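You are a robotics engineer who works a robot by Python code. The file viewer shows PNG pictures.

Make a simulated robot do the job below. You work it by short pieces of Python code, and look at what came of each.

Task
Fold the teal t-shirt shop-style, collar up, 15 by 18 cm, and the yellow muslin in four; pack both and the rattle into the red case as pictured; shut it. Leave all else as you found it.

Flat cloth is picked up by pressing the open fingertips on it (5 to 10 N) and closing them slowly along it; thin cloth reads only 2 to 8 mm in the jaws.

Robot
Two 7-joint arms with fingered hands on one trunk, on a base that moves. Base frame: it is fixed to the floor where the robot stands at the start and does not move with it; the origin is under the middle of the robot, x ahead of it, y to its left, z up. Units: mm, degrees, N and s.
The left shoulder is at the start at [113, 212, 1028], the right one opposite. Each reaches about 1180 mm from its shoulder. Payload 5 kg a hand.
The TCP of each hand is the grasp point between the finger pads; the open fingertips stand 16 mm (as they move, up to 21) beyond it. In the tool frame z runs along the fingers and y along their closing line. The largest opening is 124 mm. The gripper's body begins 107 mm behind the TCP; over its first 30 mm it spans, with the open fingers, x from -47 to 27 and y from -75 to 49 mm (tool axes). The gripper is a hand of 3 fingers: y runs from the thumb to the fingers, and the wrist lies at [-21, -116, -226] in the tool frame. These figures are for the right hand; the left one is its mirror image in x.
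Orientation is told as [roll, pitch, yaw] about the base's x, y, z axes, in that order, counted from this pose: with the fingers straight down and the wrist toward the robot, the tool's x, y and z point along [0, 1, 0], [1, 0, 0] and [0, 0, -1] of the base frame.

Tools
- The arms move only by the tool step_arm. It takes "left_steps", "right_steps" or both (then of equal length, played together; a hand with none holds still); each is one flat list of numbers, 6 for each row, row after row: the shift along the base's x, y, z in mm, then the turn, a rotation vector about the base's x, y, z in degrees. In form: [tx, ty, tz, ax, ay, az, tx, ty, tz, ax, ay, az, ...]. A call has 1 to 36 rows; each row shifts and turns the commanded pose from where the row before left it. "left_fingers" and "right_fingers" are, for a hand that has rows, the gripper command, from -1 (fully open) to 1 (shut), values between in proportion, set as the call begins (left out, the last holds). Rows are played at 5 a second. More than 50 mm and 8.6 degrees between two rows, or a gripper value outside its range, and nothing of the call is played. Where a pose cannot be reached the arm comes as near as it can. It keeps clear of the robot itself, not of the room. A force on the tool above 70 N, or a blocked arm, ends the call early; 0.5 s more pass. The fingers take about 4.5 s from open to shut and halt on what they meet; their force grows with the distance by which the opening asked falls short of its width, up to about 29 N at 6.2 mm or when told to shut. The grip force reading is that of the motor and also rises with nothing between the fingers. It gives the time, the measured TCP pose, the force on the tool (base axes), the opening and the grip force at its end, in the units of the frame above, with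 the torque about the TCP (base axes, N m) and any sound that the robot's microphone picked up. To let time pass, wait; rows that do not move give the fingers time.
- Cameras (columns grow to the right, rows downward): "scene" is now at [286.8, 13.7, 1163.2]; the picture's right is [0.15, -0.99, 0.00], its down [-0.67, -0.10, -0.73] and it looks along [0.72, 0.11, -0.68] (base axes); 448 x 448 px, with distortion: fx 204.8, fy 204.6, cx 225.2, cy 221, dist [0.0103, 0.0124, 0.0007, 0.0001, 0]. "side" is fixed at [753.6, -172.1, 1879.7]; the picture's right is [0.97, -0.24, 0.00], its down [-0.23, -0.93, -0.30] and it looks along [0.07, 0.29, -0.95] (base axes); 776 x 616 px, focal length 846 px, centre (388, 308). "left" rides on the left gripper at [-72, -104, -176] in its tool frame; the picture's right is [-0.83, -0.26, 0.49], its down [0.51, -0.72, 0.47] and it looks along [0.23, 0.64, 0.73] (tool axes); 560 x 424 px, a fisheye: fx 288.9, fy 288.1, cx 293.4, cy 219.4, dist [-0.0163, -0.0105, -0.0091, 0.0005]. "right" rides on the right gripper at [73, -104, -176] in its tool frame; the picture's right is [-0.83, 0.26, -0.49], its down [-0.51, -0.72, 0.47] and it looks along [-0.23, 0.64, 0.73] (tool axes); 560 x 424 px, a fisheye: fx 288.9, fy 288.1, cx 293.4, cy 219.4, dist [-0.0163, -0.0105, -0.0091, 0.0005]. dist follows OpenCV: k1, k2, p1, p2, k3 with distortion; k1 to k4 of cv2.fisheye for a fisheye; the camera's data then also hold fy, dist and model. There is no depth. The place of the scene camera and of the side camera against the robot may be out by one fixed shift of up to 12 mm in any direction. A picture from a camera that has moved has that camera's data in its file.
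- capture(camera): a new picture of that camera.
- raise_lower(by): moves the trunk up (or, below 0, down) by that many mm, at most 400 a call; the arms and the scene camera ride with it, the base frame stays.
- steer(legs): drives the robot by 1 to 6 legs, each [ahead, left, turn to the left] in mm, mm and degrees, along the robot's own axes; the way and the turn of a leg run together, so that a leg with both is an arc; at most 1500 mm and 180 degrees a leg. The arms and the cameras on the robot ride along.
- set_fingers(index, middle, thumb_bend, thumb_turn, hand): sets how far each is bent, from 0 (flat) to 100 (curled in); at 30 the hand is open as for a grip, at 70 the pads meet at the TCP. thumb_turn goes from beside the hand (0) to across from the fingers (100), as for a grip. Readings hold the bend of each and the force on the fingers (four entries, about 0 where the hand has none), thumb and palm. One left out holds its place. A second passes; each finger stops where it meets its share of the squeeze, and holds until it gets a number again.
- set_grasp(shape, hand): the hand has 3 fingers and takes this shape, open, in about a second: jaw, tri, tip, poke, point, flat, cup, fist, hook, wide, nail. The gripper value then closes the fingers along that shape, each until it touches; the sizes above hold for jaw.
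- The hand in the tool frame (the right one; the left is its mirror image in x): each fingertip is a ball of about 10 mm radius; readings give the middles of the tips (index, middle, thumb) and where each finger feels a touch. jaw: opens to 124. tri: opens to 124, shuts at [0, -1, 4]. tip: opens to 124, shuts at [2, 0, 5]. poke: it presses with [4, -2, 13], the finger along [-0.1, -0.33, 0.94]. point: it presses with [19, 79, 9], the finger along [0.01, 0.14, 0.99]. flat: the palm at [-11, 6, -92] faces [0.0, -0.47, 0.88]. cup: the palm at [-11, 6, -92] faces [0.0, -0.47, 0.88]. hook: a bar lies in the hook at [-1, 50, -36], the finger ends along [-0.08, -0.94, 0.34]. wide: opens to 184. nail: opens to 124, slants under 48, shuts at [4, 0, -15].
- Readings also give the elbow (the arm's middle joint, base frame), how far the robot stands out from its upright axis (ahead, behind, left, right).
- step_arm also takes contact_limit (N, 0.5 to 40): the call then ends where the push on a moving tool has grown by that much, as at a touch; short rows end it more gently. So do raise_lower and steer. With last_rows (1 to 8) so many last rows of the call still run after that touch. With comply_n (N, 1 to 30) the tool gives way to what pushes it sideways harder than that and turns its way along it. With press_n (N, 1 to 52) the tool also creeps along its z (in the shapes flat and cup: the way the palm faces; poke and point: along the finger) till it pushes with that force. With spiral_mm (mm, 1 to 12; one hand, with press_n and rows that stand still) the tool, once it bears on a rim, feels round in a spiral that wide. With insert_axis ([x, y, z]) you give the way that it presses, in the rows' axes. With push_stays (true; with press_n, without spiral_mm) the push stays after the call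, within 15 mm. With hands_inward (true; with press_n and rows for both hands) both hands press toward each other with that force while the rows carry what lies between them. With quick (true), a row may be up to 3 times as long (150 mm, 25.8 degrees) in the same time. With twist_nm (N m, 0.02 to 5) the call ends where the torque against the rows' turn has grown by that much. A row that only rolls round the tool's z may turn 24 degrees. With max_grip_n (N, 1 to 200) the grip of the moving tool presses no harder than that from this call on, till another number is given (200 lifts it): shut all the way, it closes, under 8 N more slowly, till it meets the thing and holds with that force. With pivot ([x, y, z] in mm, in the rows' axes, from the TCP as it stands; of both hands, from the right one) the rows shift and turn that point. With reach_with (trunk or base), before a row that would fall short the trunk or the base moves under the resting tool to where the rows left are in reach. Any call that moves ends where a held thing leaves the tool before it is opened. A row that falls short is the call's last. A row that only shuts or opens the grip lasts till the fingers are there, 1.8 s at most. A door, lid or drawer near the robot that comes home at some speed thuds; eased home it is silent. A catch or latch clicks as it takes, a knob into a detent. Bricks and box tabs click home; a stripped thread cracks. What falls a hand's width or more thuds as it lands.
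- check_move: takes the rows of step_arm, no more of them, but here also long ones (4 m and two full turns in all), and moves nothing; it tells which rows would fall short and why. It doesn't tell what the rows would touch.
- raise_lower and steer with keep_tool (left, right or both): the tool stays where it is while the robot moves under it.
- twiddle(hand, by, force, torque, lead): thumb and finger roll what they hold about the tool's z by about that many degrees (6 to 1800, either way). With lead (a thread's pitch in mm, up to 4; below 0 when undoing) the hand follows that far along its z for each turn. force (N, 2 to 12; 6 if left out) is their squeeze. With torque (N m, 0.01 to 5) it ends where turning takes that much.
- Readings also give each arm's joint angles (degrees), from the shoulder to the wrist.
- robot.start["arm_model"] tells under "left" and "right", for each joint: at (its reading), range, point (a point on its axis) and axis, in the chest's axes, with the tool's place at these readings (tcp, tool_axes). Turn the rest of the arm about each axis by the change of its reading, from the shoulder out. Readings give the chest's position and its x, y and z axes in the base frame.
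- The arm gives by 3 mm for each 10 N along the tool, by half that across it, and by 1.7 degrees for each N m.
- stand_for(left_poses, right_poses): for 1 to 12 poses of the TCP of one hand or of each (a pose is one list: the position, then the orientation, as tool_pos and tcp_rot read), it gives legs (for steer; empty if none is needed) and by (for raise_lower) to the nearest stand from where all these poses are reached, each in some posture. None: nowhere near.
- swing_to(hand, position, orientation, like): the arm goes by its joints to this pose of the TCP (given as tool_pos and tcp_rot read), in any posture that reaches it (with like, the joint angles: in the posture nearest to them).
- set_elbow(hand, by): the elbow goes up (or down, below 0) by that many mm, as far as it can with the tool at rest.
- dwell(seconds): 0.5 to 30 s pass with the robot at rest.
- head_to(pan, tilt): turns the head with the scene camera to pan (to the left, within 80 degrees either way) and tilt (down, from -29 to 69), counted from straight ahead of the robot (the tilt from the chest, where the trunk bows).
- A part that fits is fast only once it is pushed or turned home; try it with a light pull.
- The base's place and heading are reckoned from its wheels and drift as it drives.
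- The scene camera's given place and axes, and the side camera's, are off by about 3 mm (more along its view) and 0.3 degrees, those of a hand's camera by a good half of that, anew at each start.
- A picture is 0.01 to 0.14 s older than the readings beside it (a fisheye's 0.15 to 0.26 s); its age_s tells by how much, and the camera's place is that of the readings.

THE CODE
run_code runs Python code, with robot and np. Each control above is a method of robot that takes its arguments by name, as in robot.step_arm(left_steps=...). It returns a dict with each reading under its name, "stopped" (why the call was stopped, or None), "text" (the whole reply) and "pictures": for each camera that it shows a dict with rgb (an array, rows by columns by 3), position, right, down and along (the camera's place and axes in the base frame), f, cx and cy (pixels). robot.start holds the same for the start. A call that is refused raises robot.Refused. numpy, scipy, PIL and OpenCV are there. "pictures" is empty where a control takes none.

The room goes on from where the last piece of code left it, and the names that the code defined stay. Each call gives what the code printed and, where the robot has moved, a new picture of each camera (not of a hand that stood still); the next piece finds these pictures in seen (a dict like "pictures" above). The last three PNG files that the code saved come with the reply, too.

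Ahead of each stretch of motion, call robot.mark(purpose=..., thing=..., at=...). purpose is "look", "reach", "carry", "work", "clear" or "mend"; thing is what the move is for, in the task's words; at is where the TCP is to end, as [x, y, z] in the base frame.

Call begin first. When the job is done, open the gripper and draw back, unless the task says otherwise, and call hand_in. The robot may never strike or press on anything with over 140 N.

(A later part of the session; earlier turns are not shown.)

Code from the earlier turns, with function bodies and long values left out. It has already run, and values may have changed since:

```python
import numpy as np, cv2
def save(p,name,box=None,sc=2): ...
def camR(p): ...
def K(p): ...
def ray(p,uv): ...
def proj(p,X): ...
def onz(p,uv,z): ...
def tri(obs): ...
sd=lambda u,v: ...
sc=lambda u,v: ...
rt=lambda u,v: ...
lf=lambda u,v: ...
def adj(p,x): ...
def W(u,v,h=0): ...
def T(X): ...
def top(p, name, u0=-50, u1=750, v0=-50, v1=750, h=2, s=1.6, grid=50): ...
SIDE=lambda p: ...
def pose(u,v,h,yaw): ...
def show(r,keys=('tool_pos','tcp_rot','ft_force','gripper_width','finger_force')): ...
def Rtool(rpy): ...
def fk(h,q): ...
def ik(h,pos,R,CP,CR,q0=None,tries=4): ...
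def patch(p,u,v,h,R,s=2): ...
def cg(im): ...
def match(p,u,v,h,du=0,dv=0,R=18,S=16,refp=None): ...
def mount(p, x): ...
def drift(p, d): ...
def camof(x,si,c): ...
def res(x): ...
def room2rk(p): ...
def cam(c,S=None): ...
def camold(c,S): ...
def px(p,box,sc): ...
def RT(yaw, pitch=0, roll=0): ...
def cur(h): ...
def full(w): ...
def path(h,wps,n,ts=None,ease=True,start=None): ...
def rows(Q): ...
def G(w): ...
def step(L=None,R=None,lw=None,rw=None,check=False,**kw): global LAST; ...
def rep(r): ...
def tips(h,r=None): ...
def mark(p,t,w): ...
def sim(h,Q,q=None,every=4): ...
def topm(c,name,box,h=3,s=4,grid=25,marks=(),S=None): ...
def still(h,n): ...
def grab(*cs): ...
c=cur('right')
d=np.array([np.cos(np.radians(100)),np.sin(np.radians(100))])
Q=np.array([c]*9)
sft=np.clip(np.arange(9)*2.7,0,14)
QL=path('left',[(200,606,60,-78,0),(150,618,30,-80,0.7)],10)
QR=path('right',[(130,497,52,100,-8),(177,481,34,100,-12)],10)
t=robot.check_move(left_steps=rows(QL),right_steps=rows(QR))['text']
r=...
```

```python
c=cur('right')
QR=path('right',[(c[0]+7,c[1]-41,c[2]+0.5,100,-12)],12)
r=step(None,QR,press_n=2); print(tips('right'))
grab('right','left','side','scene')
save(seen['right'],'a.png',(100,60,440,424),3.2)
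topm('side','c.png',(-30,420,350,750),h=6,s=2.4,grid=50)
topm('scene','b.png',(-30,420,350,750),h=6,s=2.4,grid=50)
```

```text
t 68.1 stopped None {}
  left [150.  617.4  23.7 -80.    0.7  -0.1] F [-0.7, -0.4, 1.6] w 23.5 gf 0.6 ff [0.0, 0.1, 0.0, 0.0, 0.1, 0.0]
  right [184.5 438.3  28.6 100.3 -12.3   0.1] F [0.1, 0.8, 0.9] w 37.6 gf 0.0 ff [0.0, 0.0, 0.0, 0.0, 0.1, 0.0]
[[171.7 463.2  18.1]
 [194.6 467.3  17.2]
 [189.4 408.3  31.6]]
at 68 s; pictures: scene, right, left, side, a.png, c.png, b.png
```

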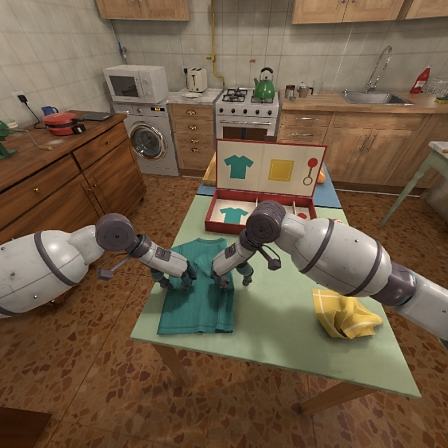

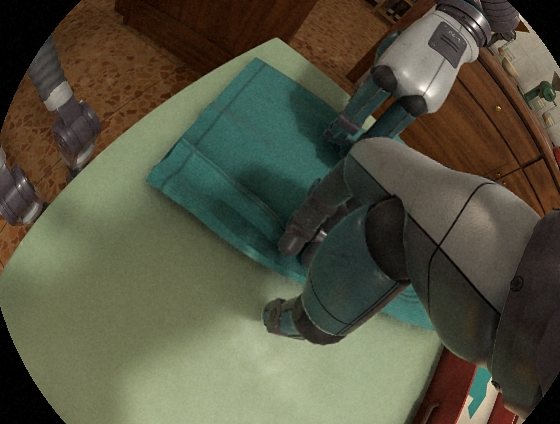

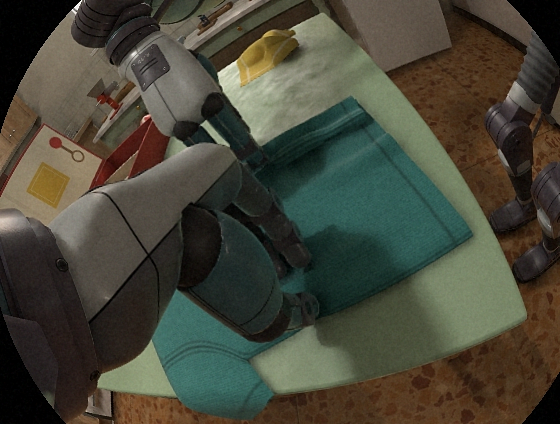

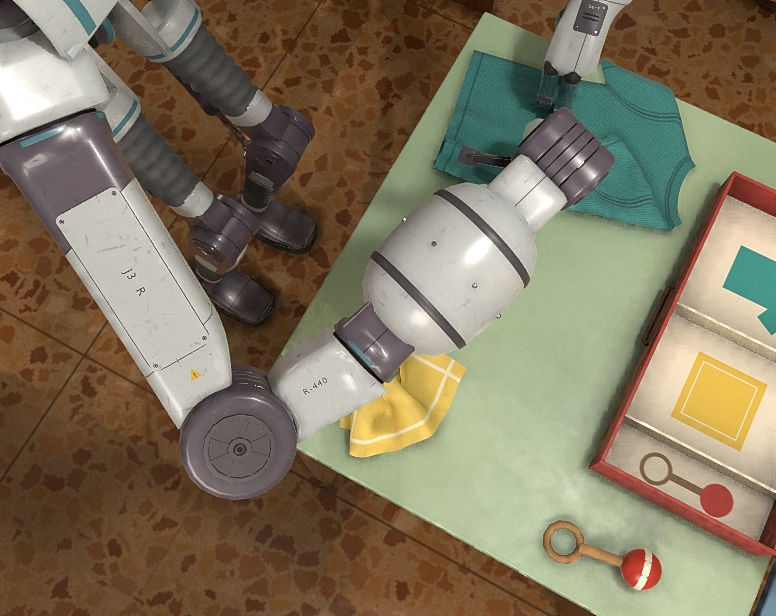

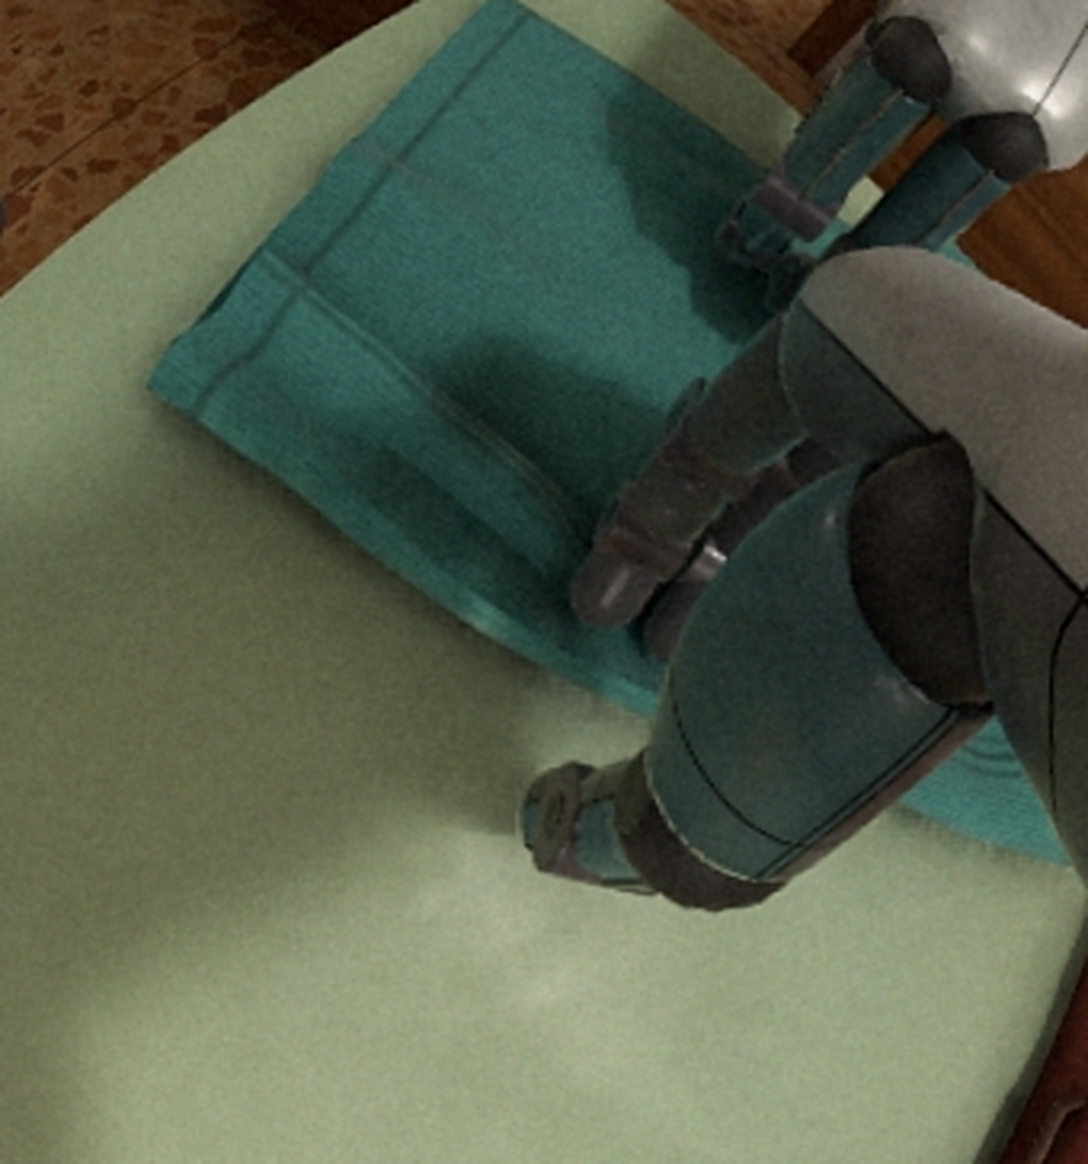

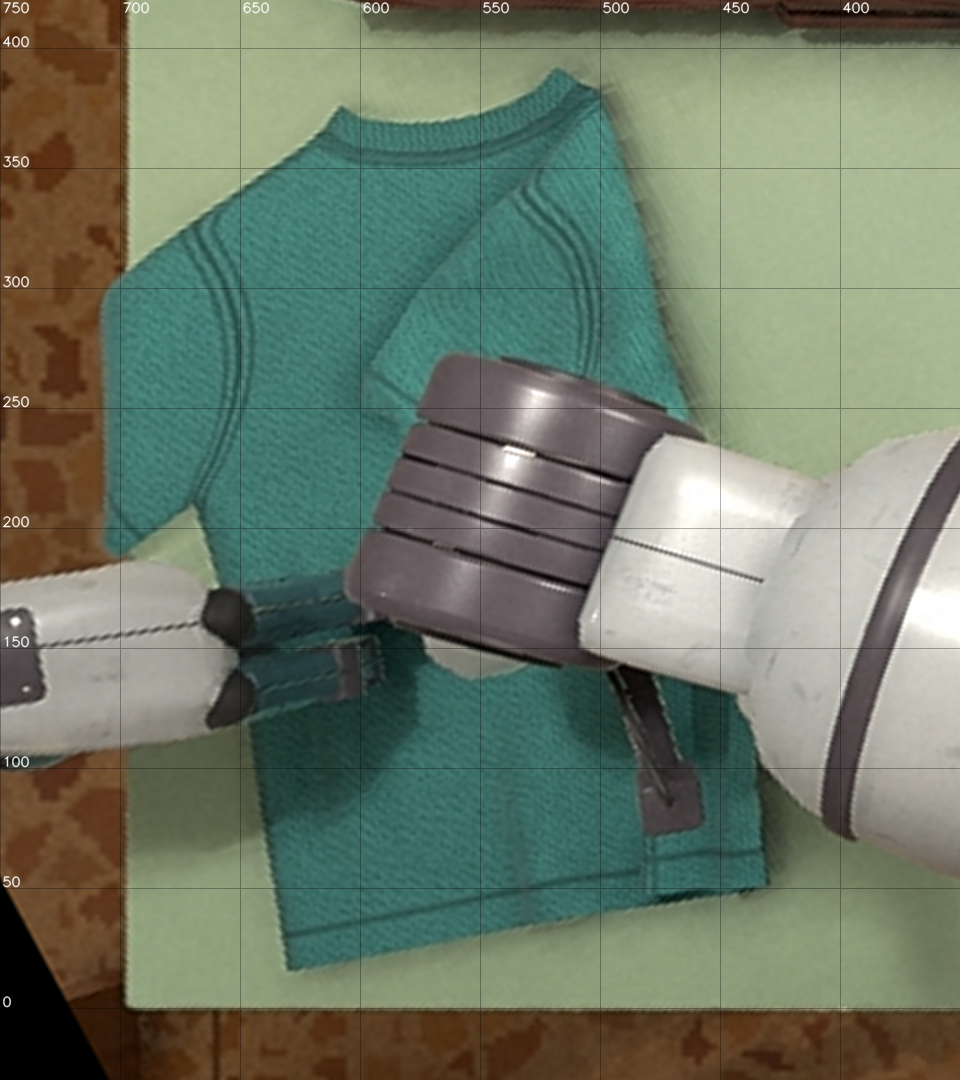

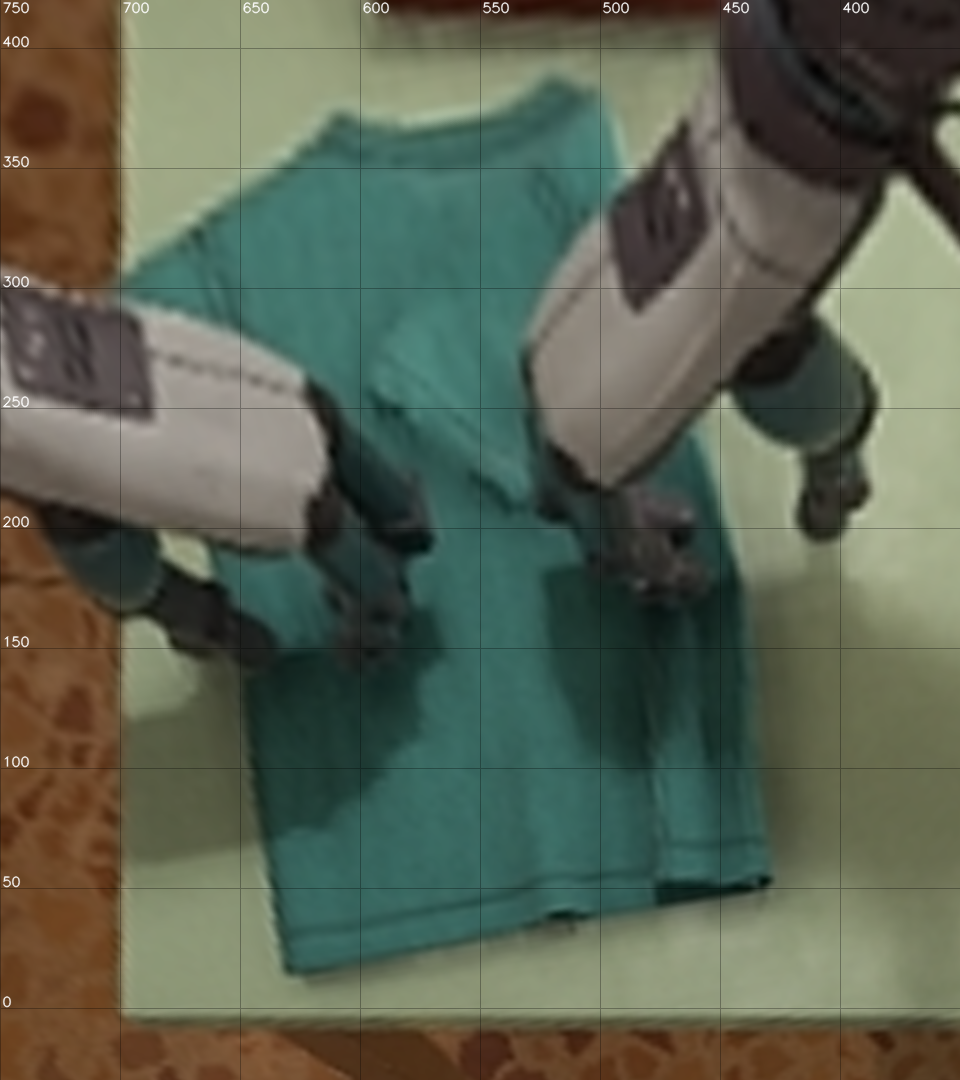

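```python
def rigid(h,C0,C1,ang,n,dh=0):
    c=cur(h); t=np.arange(n+1)/n; t=0.5*t+0.25*(1-np.cos(np.pi*t)); Q=[]
    for s in t:
        a=np.radians(ang*s); R=np.array([[np.cos(a),-np.sin(a)],[np.sin(a),np.cos(a)]])
        p=R@(c[:2]-np.array(C0))+np.array(C0)+(np.array(C1)-np.array(C0))*s
        Q.append(np.r_[p,c[2]+dh*s,c[3]+ang*s,c[4:]])
    return np.array(Q)
QL=rigid('left',(200,527.3),(190,463),-10.7,12); QR=rigid('right',(200,527.3),(190,463),-10.7,12)
QL=np.r_[[QL[0]]*2,QL]; QR=np.r_[[QR[0]]*2,QR]
mark('mend','teal t-shirt',QL[-1])
step(QL,QR,press_n=3)
grab('right','left','side','scene')
topm('side','c.png',(-30,420,330,730),h=5,s=2.4,grid=50)
topm('scene','b.png',(-30,420,330,730),h=5,s=2.4,grid=50)
topm('left','a.png',(-30,420,330,730),h=7,s=2.4,grid=50)
```

```text
t 71.5 stopped None {}
  left [157.7 561.4  23.8 -90.7   0.7   0.1] F [0.3, 0.7, 3.2] w 23.6 gf 0.5 ff [0.0, 0.0, 0.1, 0.0, 0.1, 0.1]
  right [158.2 379.2  29.   89.8 -12.3  -0.2] F [0.5, 0.1, 0.5] w 37.6 gf 0.1 ff [0.0, 0.1, 0.0, 0.0, 0.0, 0.0]
at 72 s; pictures: scene, right, left, side, c.png, b.png, a.png
```

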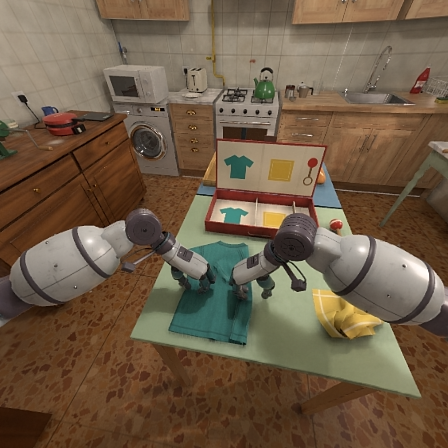

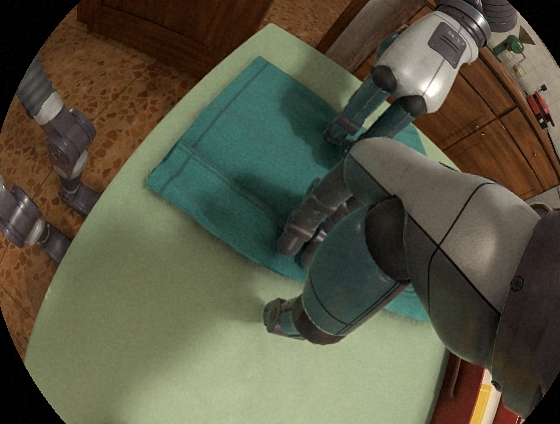

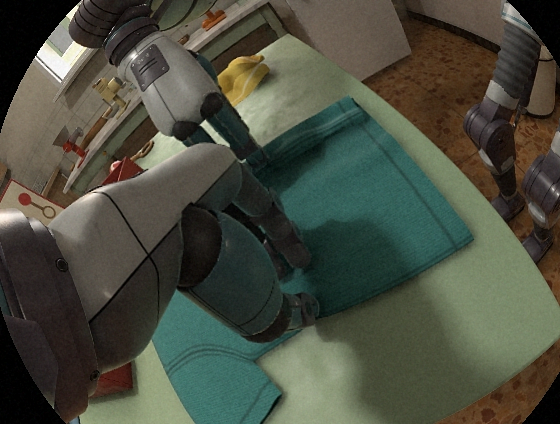

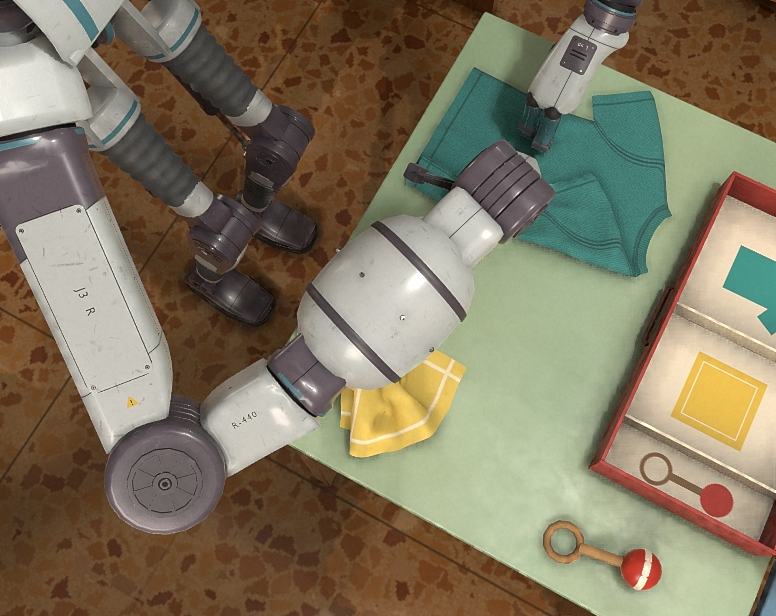

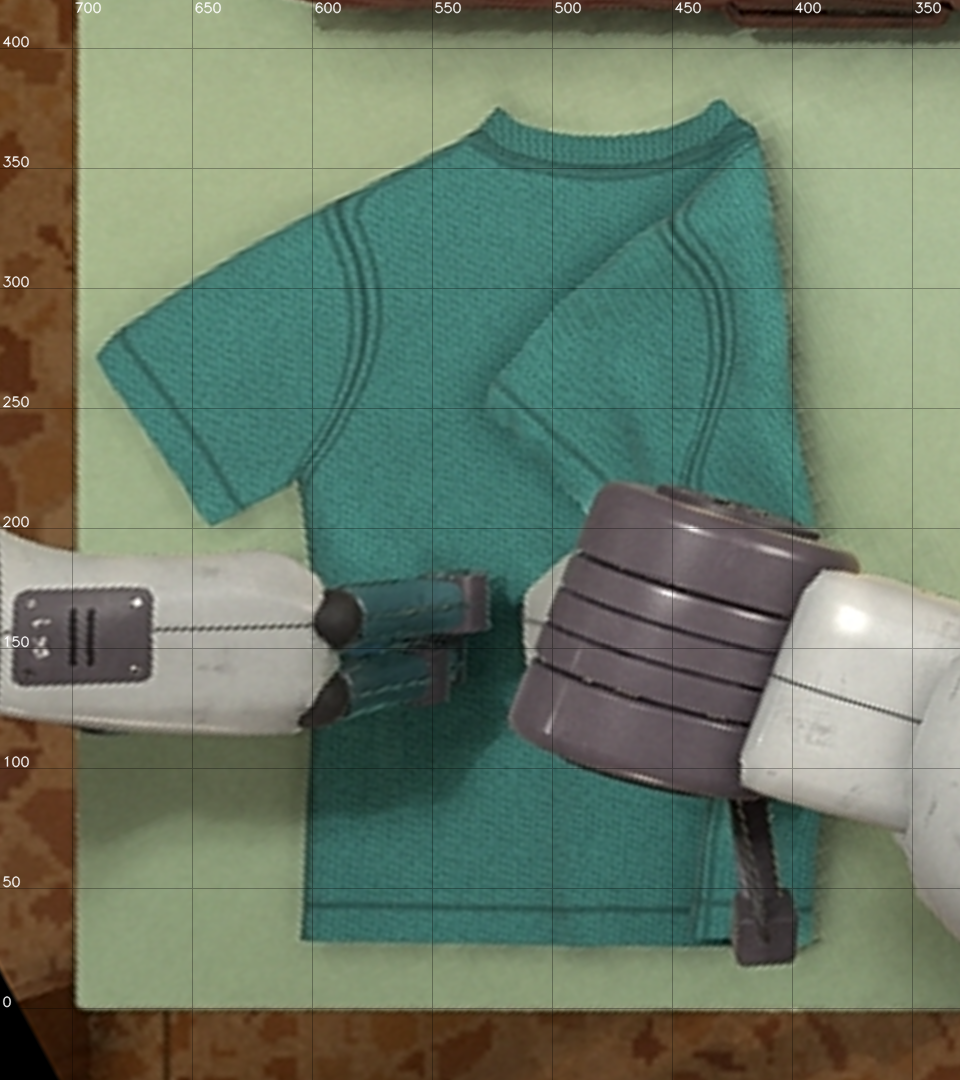

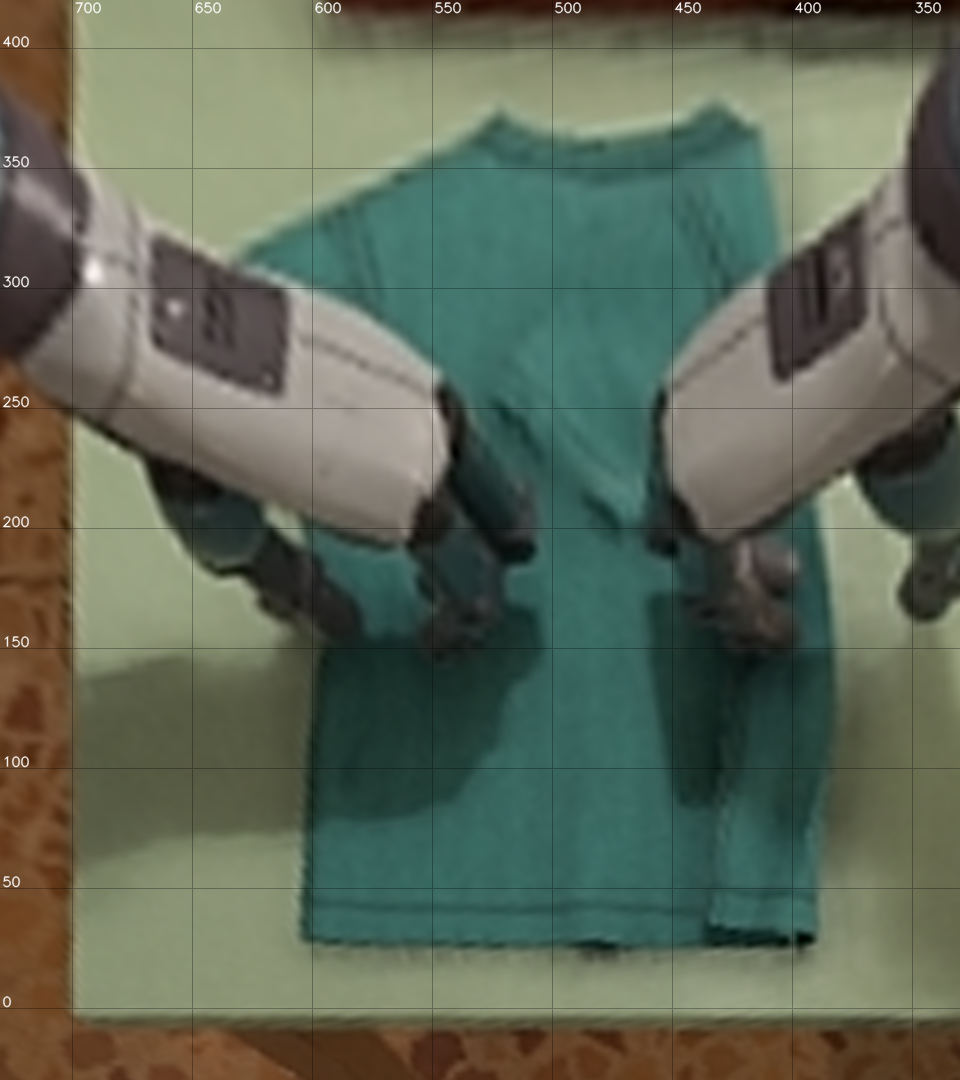

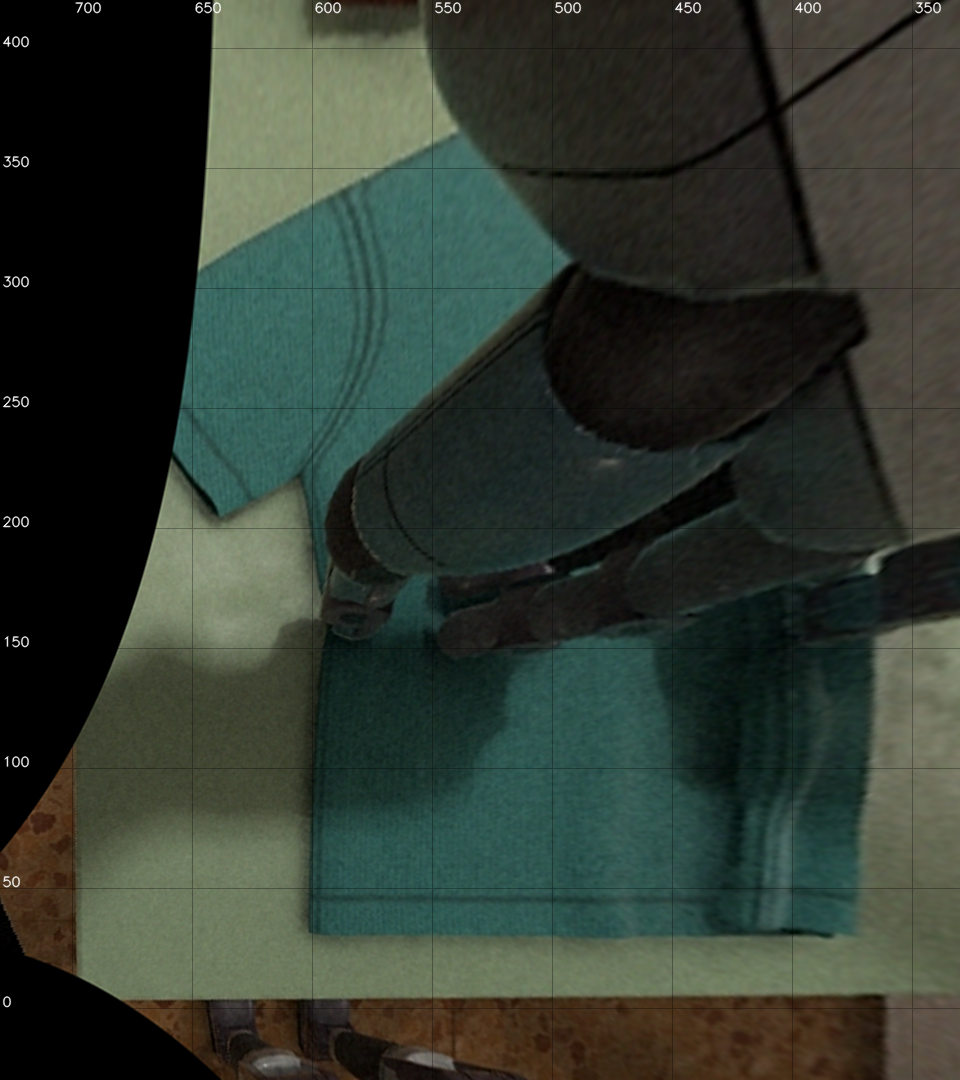

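```python
mark('reach','teal t-shirt',(263,655,25))
QL=path('left',[(162,565,48,-92,1),(235,630,52,-101,1),(263,655,29,-104,0.7)],13)
QR=path('right',[(162,381,56,90,-12),(275,410,62,90,-12),(314,418,35,90,-12)],13)
step(QL,QR,lw=38)
step(still('left',5),still('right',5),press_n=5); print(tips('left'),tips('right'))
grab('left','side'); topm('left','a.png',(150,400,500,750),h=7,marks=tips('left'))
mark('mend','teal t-shirt',(319,395,29))
c=cur('right'); QR=path('right',[(c[0]+6,c[1]-23,c[2]+0.5,90,-12)],8)
r=step(None,QR,press_n=2); print(tips('right'))
grab('right','left','side','scene')
topm('side','c.png',(-30,420,330,730),h=5,s=2.4,grid=50)
topm('scene','b.png',(-30,420,330,730),h=5,s=2.4,grid=50)
```

```text
t 74.6 stopped None {}
  left [ 263.8  654.8   28.2 -103.9    1.    -0.1] F [-0.7, 0.0, -0.4] w 38.9 gf 0.0 ff [0.0, 0.0, 0.0, 0.0, 0.0, 0.0]
  right [314.1 417.8  34.2  89.9 -12.4  -0.1] F [-0.1, 0.5, 0.0] w 37.6 gf 0.1 ff [0.0, 0.0, 0.0, 0.0, 0.0, 0.1]
t 76.1 stopped None {}
  left [ 263.2  654.    23.3 -103.9    0.8    0.1] F [0.6, -0.3, 5.5] w 36.0 gf 0.0 ff [0.1, 0.0, 0.0, 0.1, 0.0, 0.1]
  right [313.1 415.9  26.7  89.8 -12.1  -0.2] F [0.0, 1.0, 4.4] w 37.9 gf 0.1 ff [0.0, 0.0, 0.0, 0.0, 0.0, 0.0]
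[[248.3 629.   19. ]
 [271.4 622.2  17.9]
 [270.2 681.2  19.3]] [[304.9 442.1  15.8]
 [328.4 442.7  16.9]
 [312.5 385.5  29.6]]
t 78.2 stopped None {}
  left [ 263.4  653.8   23.4 -103.9    0.7    0.1] F [-0.3, -0.5, 5.2] w 37.7 gf 0.1 ff [0.1, 0.0, 0.0, 0.1, 0.0, 0.0]
  right [319.5 393.3  28.1  90.  -12.1   0.3] F [-0.1, 0.7, 1.1] w 36.7 gf 0.0 ff [0.1, 0.0, 0.0, 0.0, 0.0, 0.0]
[[311.2 419.5  17.3]
 [334.7 420.1  18.2]
 [319.  363.   31. ]]
at 78 s; pictures: scene, right, left, side, a.png, c.png, b.png
```

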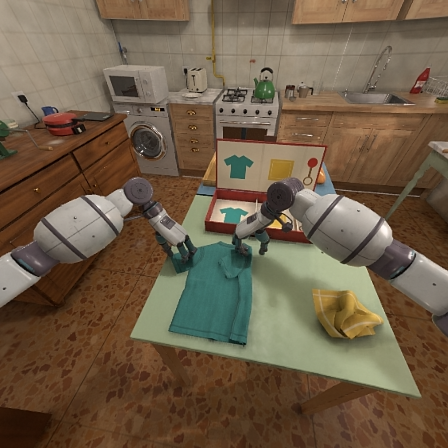

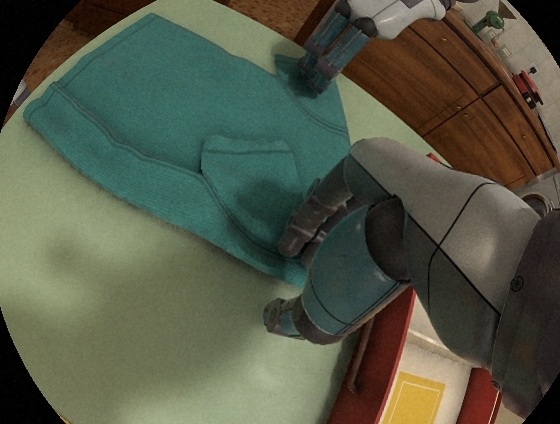

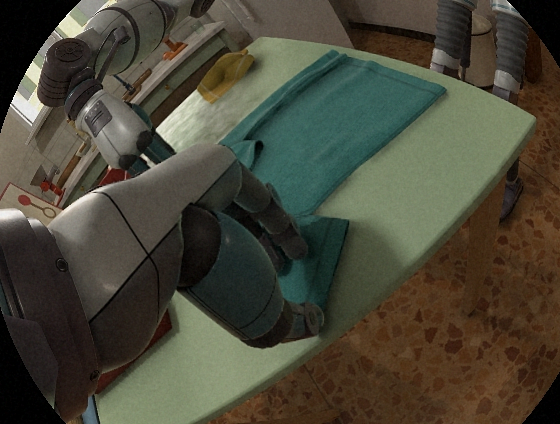

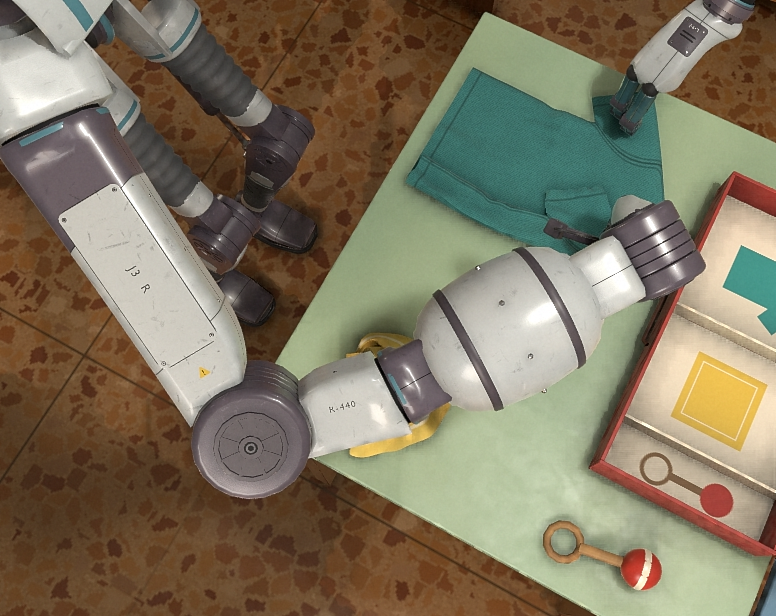

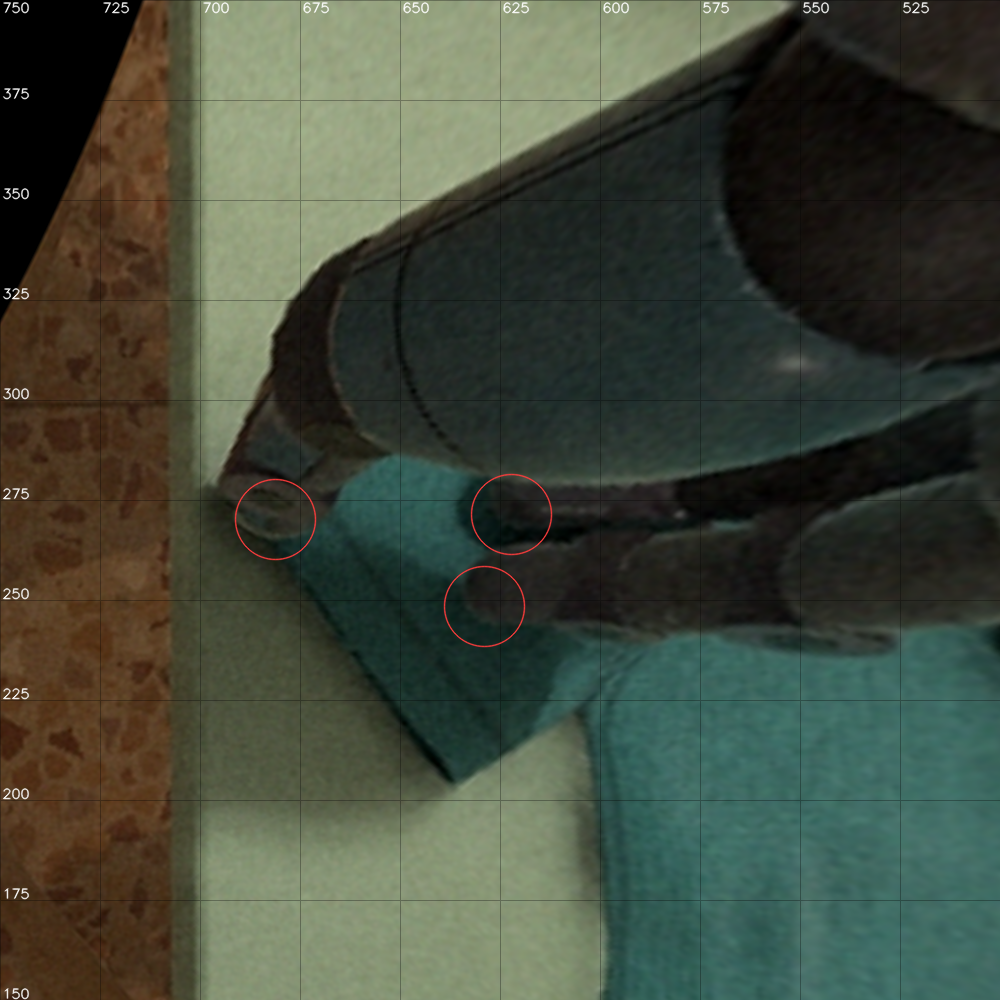

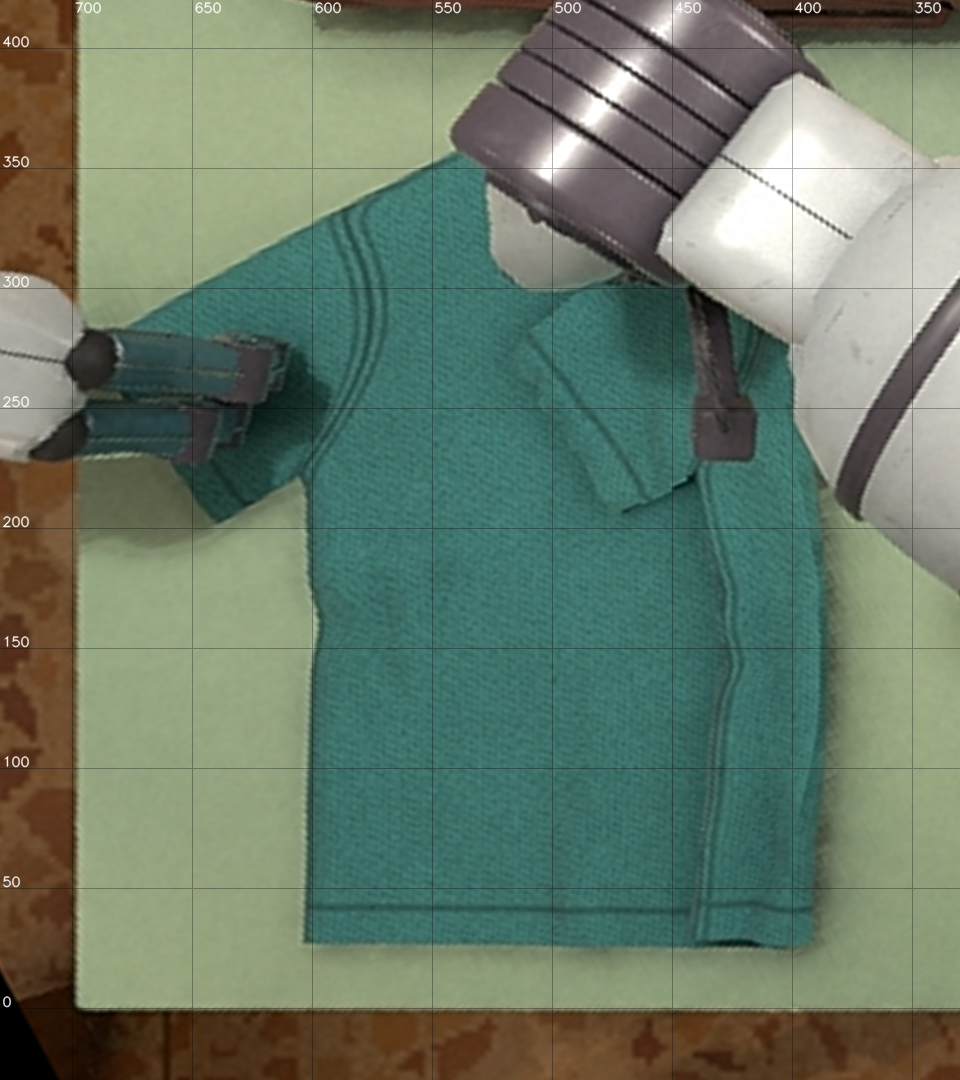

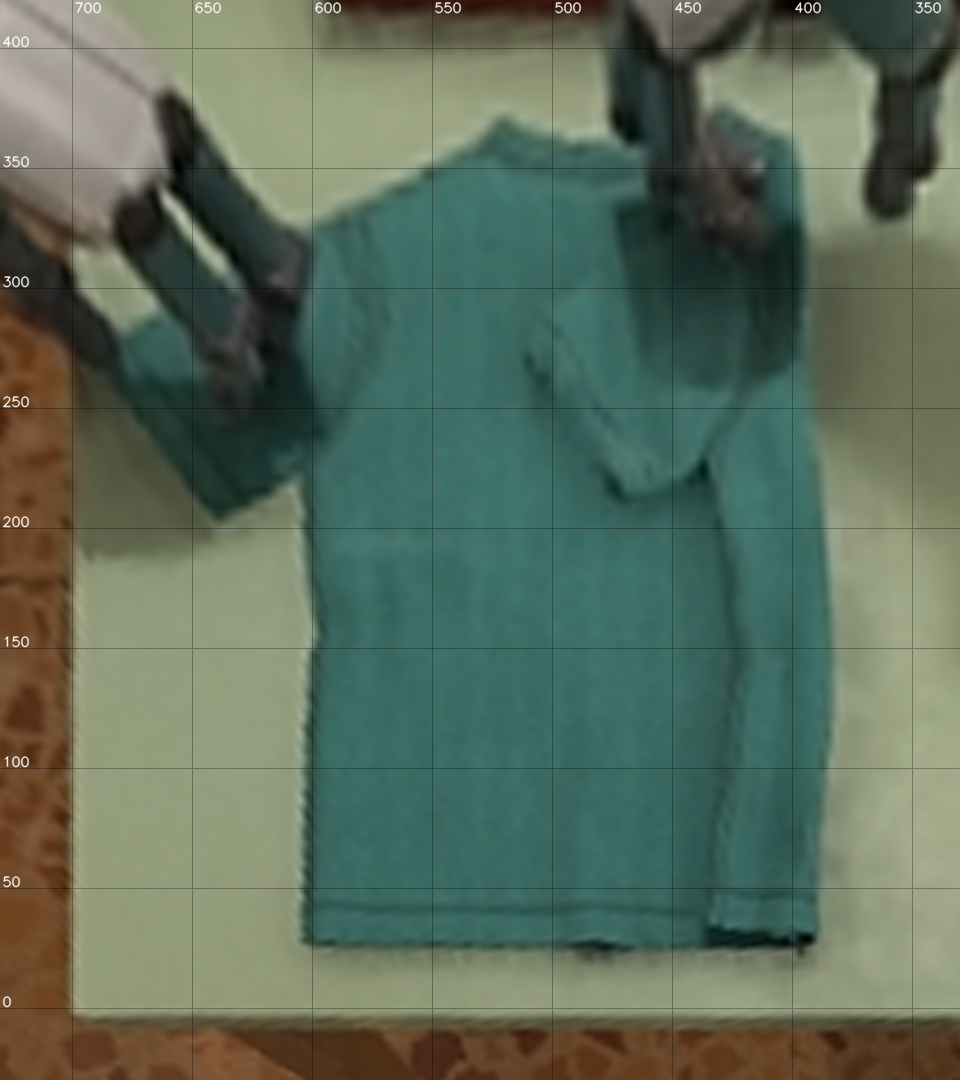

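```python
mark('reach','teal t-shirt',(57,572,22))
QR=path('right',[(305,397,58,93,-8),(150,468,62,120,0),(68,560,44,136,1),(57,572,26,138,1)],17)
t=robot.check_move(right_steps=rows(QR))['text']; print(t[:100])
if 'every row is in reach' in t:
    step(None,QR,rw=37)
    r=step(None,still('right',5),press_n=7); print(tips('right'),r['right_moment'])
grab('right'); topm('right','a.png',(-30,170,480,680),h=6,s=5,marks=tips('right'))
```

```text
every row is in reach
right fingertips at the last pose, as now bent (base frame): [[1034.0, 465.0, 
t 82.1 stopped None {}
  left [ 263.3  654.    23.  -103.9    0.8    0. ] F [0.0, 0.1, 4.1] w 39.1 gf 0.1 ff [0.1, 0.1, 0.1, 0.0, 0.0, 0.0]
  right [ 57.  571.9  25.8 138.    0.7   0. ] F [-0.3, -0.1, 0.0] w 35.9 gf 0.1 ff [0.0, 0.0, 0.0, 0.0, 0.0, 0.0]
t 83.6 stopped None {}
  left [ 263.1  653.8   23.1 -103.9    0.8    0.1] F [-0.2, 0.0, 4.6] w 38.9 gf 0.0 ff [0.0, 0.0, 0.0, 0.0, 0.1, 0.0]
  right [ 57.1 571.8  20.5 137.9   0.5  -0.1] F [-0.7, -0.7, 4.9] w 40.3 gf 6.5 ff [0.1, 0.1, 0.1, 0.1, 0.1, 0.0]
[[ 29.9 584.   17.8]
 [ 46.3 602.   16.8]
 [ 79.  551.9  17.8]] [-0.03, -0.02, -0.03]
at 84 s; pictures: scene, right, side, a.png
```

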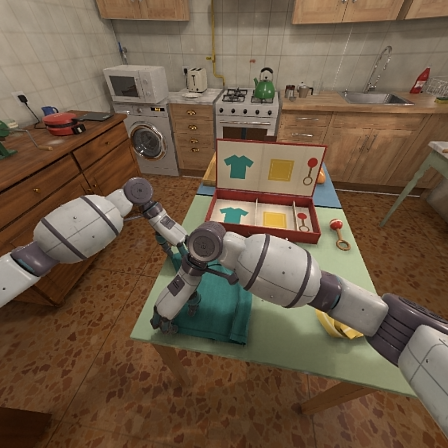

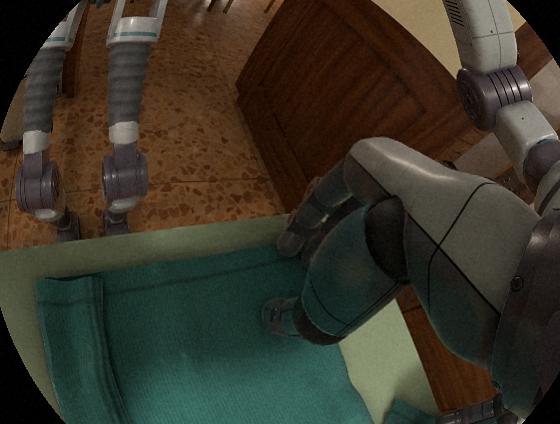

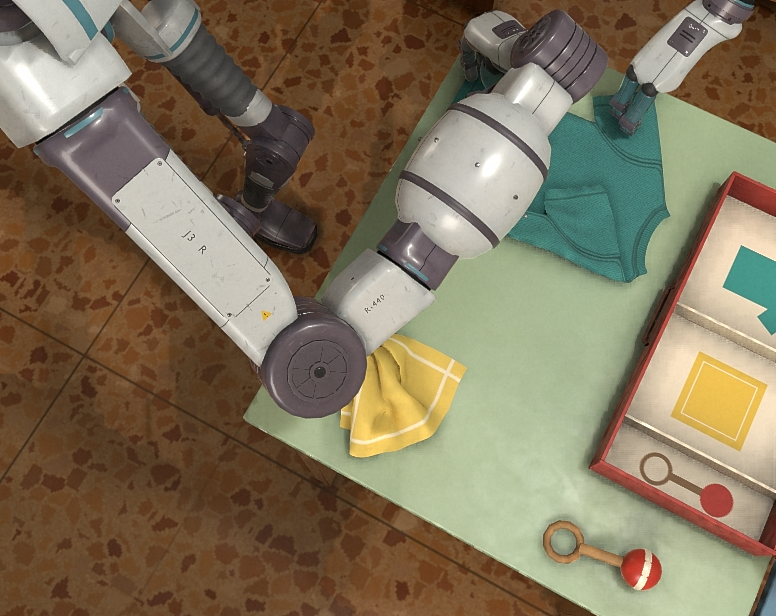

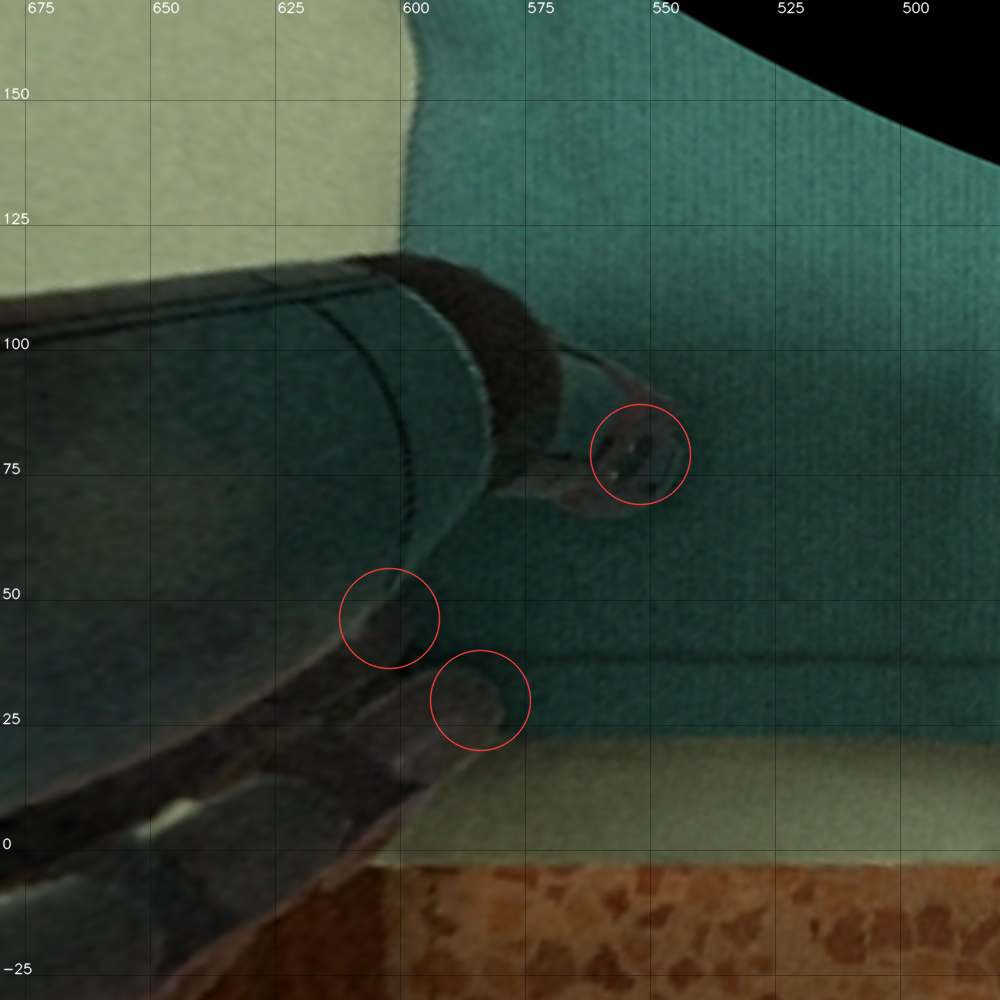

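```python
def closeQ(h,dist,n=9):  # dist>0: toward the fingers, <0: toward the thumb
    c=cur(h); d=np.array([np.cos(np.radians(c[3])),np.sin(np.radians(c[3]))]); Q=np.array([c]*(n+1))
    s=np.clip(np.arange(n+1)/6,0,1)*dist; Q[:,0]+=s*d[0]; Q[:,1]+=s*d[1]; return Q
mark('reach','teal t-shirt',closeQ('left',21)[-1])
step(closeQ('left',21),closeQ('right',-16),lw=0,rw=0,press_n=7)
mark('work','teal t-shirt',(262,478,50))
QL=path('left',[(259,620,60,-102,-2),(260,585,88,-97,-8),(262,546,97,-90,-16),(264,508,84,-84,-27),(265,479,56,-80,-36)],20,ts=[.2,.4,.6,.8,1])
QR=path('right',[(66,560,36,128,2),(62,554,46,114,7),(58,544,51,100,15),(55,529,49,88,25),(54,515,41,78,34)],20,ts=[.2,.4,.6,.8,1])
t=robot.check_move(left_steps=rows(QL),right_steps=rows(QR))['text']; print(t[:300])
sim('left',QL,every=10); sim('right',QR,every=10)
if 'every row is in reach' in t: step(QL,QR)
grab('right','left','side','scene')
topm('side','c.png',(-30,420,330,730),h=8,s=2.4,grid=50)
topm('scene','b.png',(-30,420,330,730),h=8,s=2.4,grid=50)
topm('left','a.png',(-30,420,330,730),h=12,s=2.4,grid=50)
```

```text
t 85.9 stopped None {}
  left [ 258.   633.5   23.7 -103.9    0.8    0.1] F [-0.5, 1.1, 6.5] w 0.0 gf 29.3 ff [0.0, 0.0, 0.0, 0.0, 0.0, 0.0]
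  right [ 67.8 561.2  18.9 137.9   1.2   0. ] F [-1.8, 0.9, 8.8] w 4.9 gf 29.3 ff [0.0, 0.0, 0.0, 0.0, 0.1, 0.0]
every row is in reach
left fingertips at the last pose, as now bent (base frame): [[1124.0, 232.0, 836.0], [1146.0, 220.0, 839.0], [1138.0, 237.0, 848.0]]
right fingertips at the last pose, as now bent (base frame): [[1009.0, 411.0, 832.0], [1016.0, 389.0, 831.0], [1003.0, 398.0, 830.0]]
left [ 258.   633.5   23.7 -103.9] err 0.0 [ 63.  47. -40.  97.  94. -86. -71.] elbow [-84.9 946.3 203.6]
left [260.9 565.7  94.2 -93.6] err 0.0 [ 71.  43. -45. 107.  80. -90. -44.] elbow [-31.  917.5 220. ]
left [265. 479.  56. -80.] err 0.0 [  79.   27.  -61.  101.   60. -104.  -19.] elbow [ 53.3 805.3 213. ]
right [ 67.8 561.2  18.9 137.9] err 0.0 [ 75.  18. -71. 107.  85. -83. -57.] elbow [ 58.9  75.5 162.3]
right [ 59.9 549.6  49.3 106.9] err 0.0 [ 66.  27. -63. 120.  74. -67. -32.] elbow [ -4.9   0.8 130.2]
right [ 54. 515.  41.  78.] err 0.0 [ 40.  38. -51. 130.  59. -36. -24.] elbow [-181.   -88.9   84.3]
t 89.1 stopped stopped in row 11 (right hand): the held thing left the tool; the commanded pose is now the measured one {}
  left [261.7 563.4  91.4 -93.1 -12.5  -0.1] F [0.1, 0.6, -0.7] w 0.0 gf 29.3 ff [0.0, 0.1, 0.1, 0.0, 0.1, 0.0]
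  right [ 61.3 549.2  46.1 105.9  11.2  -0.3] F [0.1, 0.2, -0.3] w 0.7 gf 14.8 ff [0.0, 0.0, 0.1, 0.0, 0.0, 0.1]
at 89 s; pictures: scene, right, left, side, c.png, b.png, a.png
```

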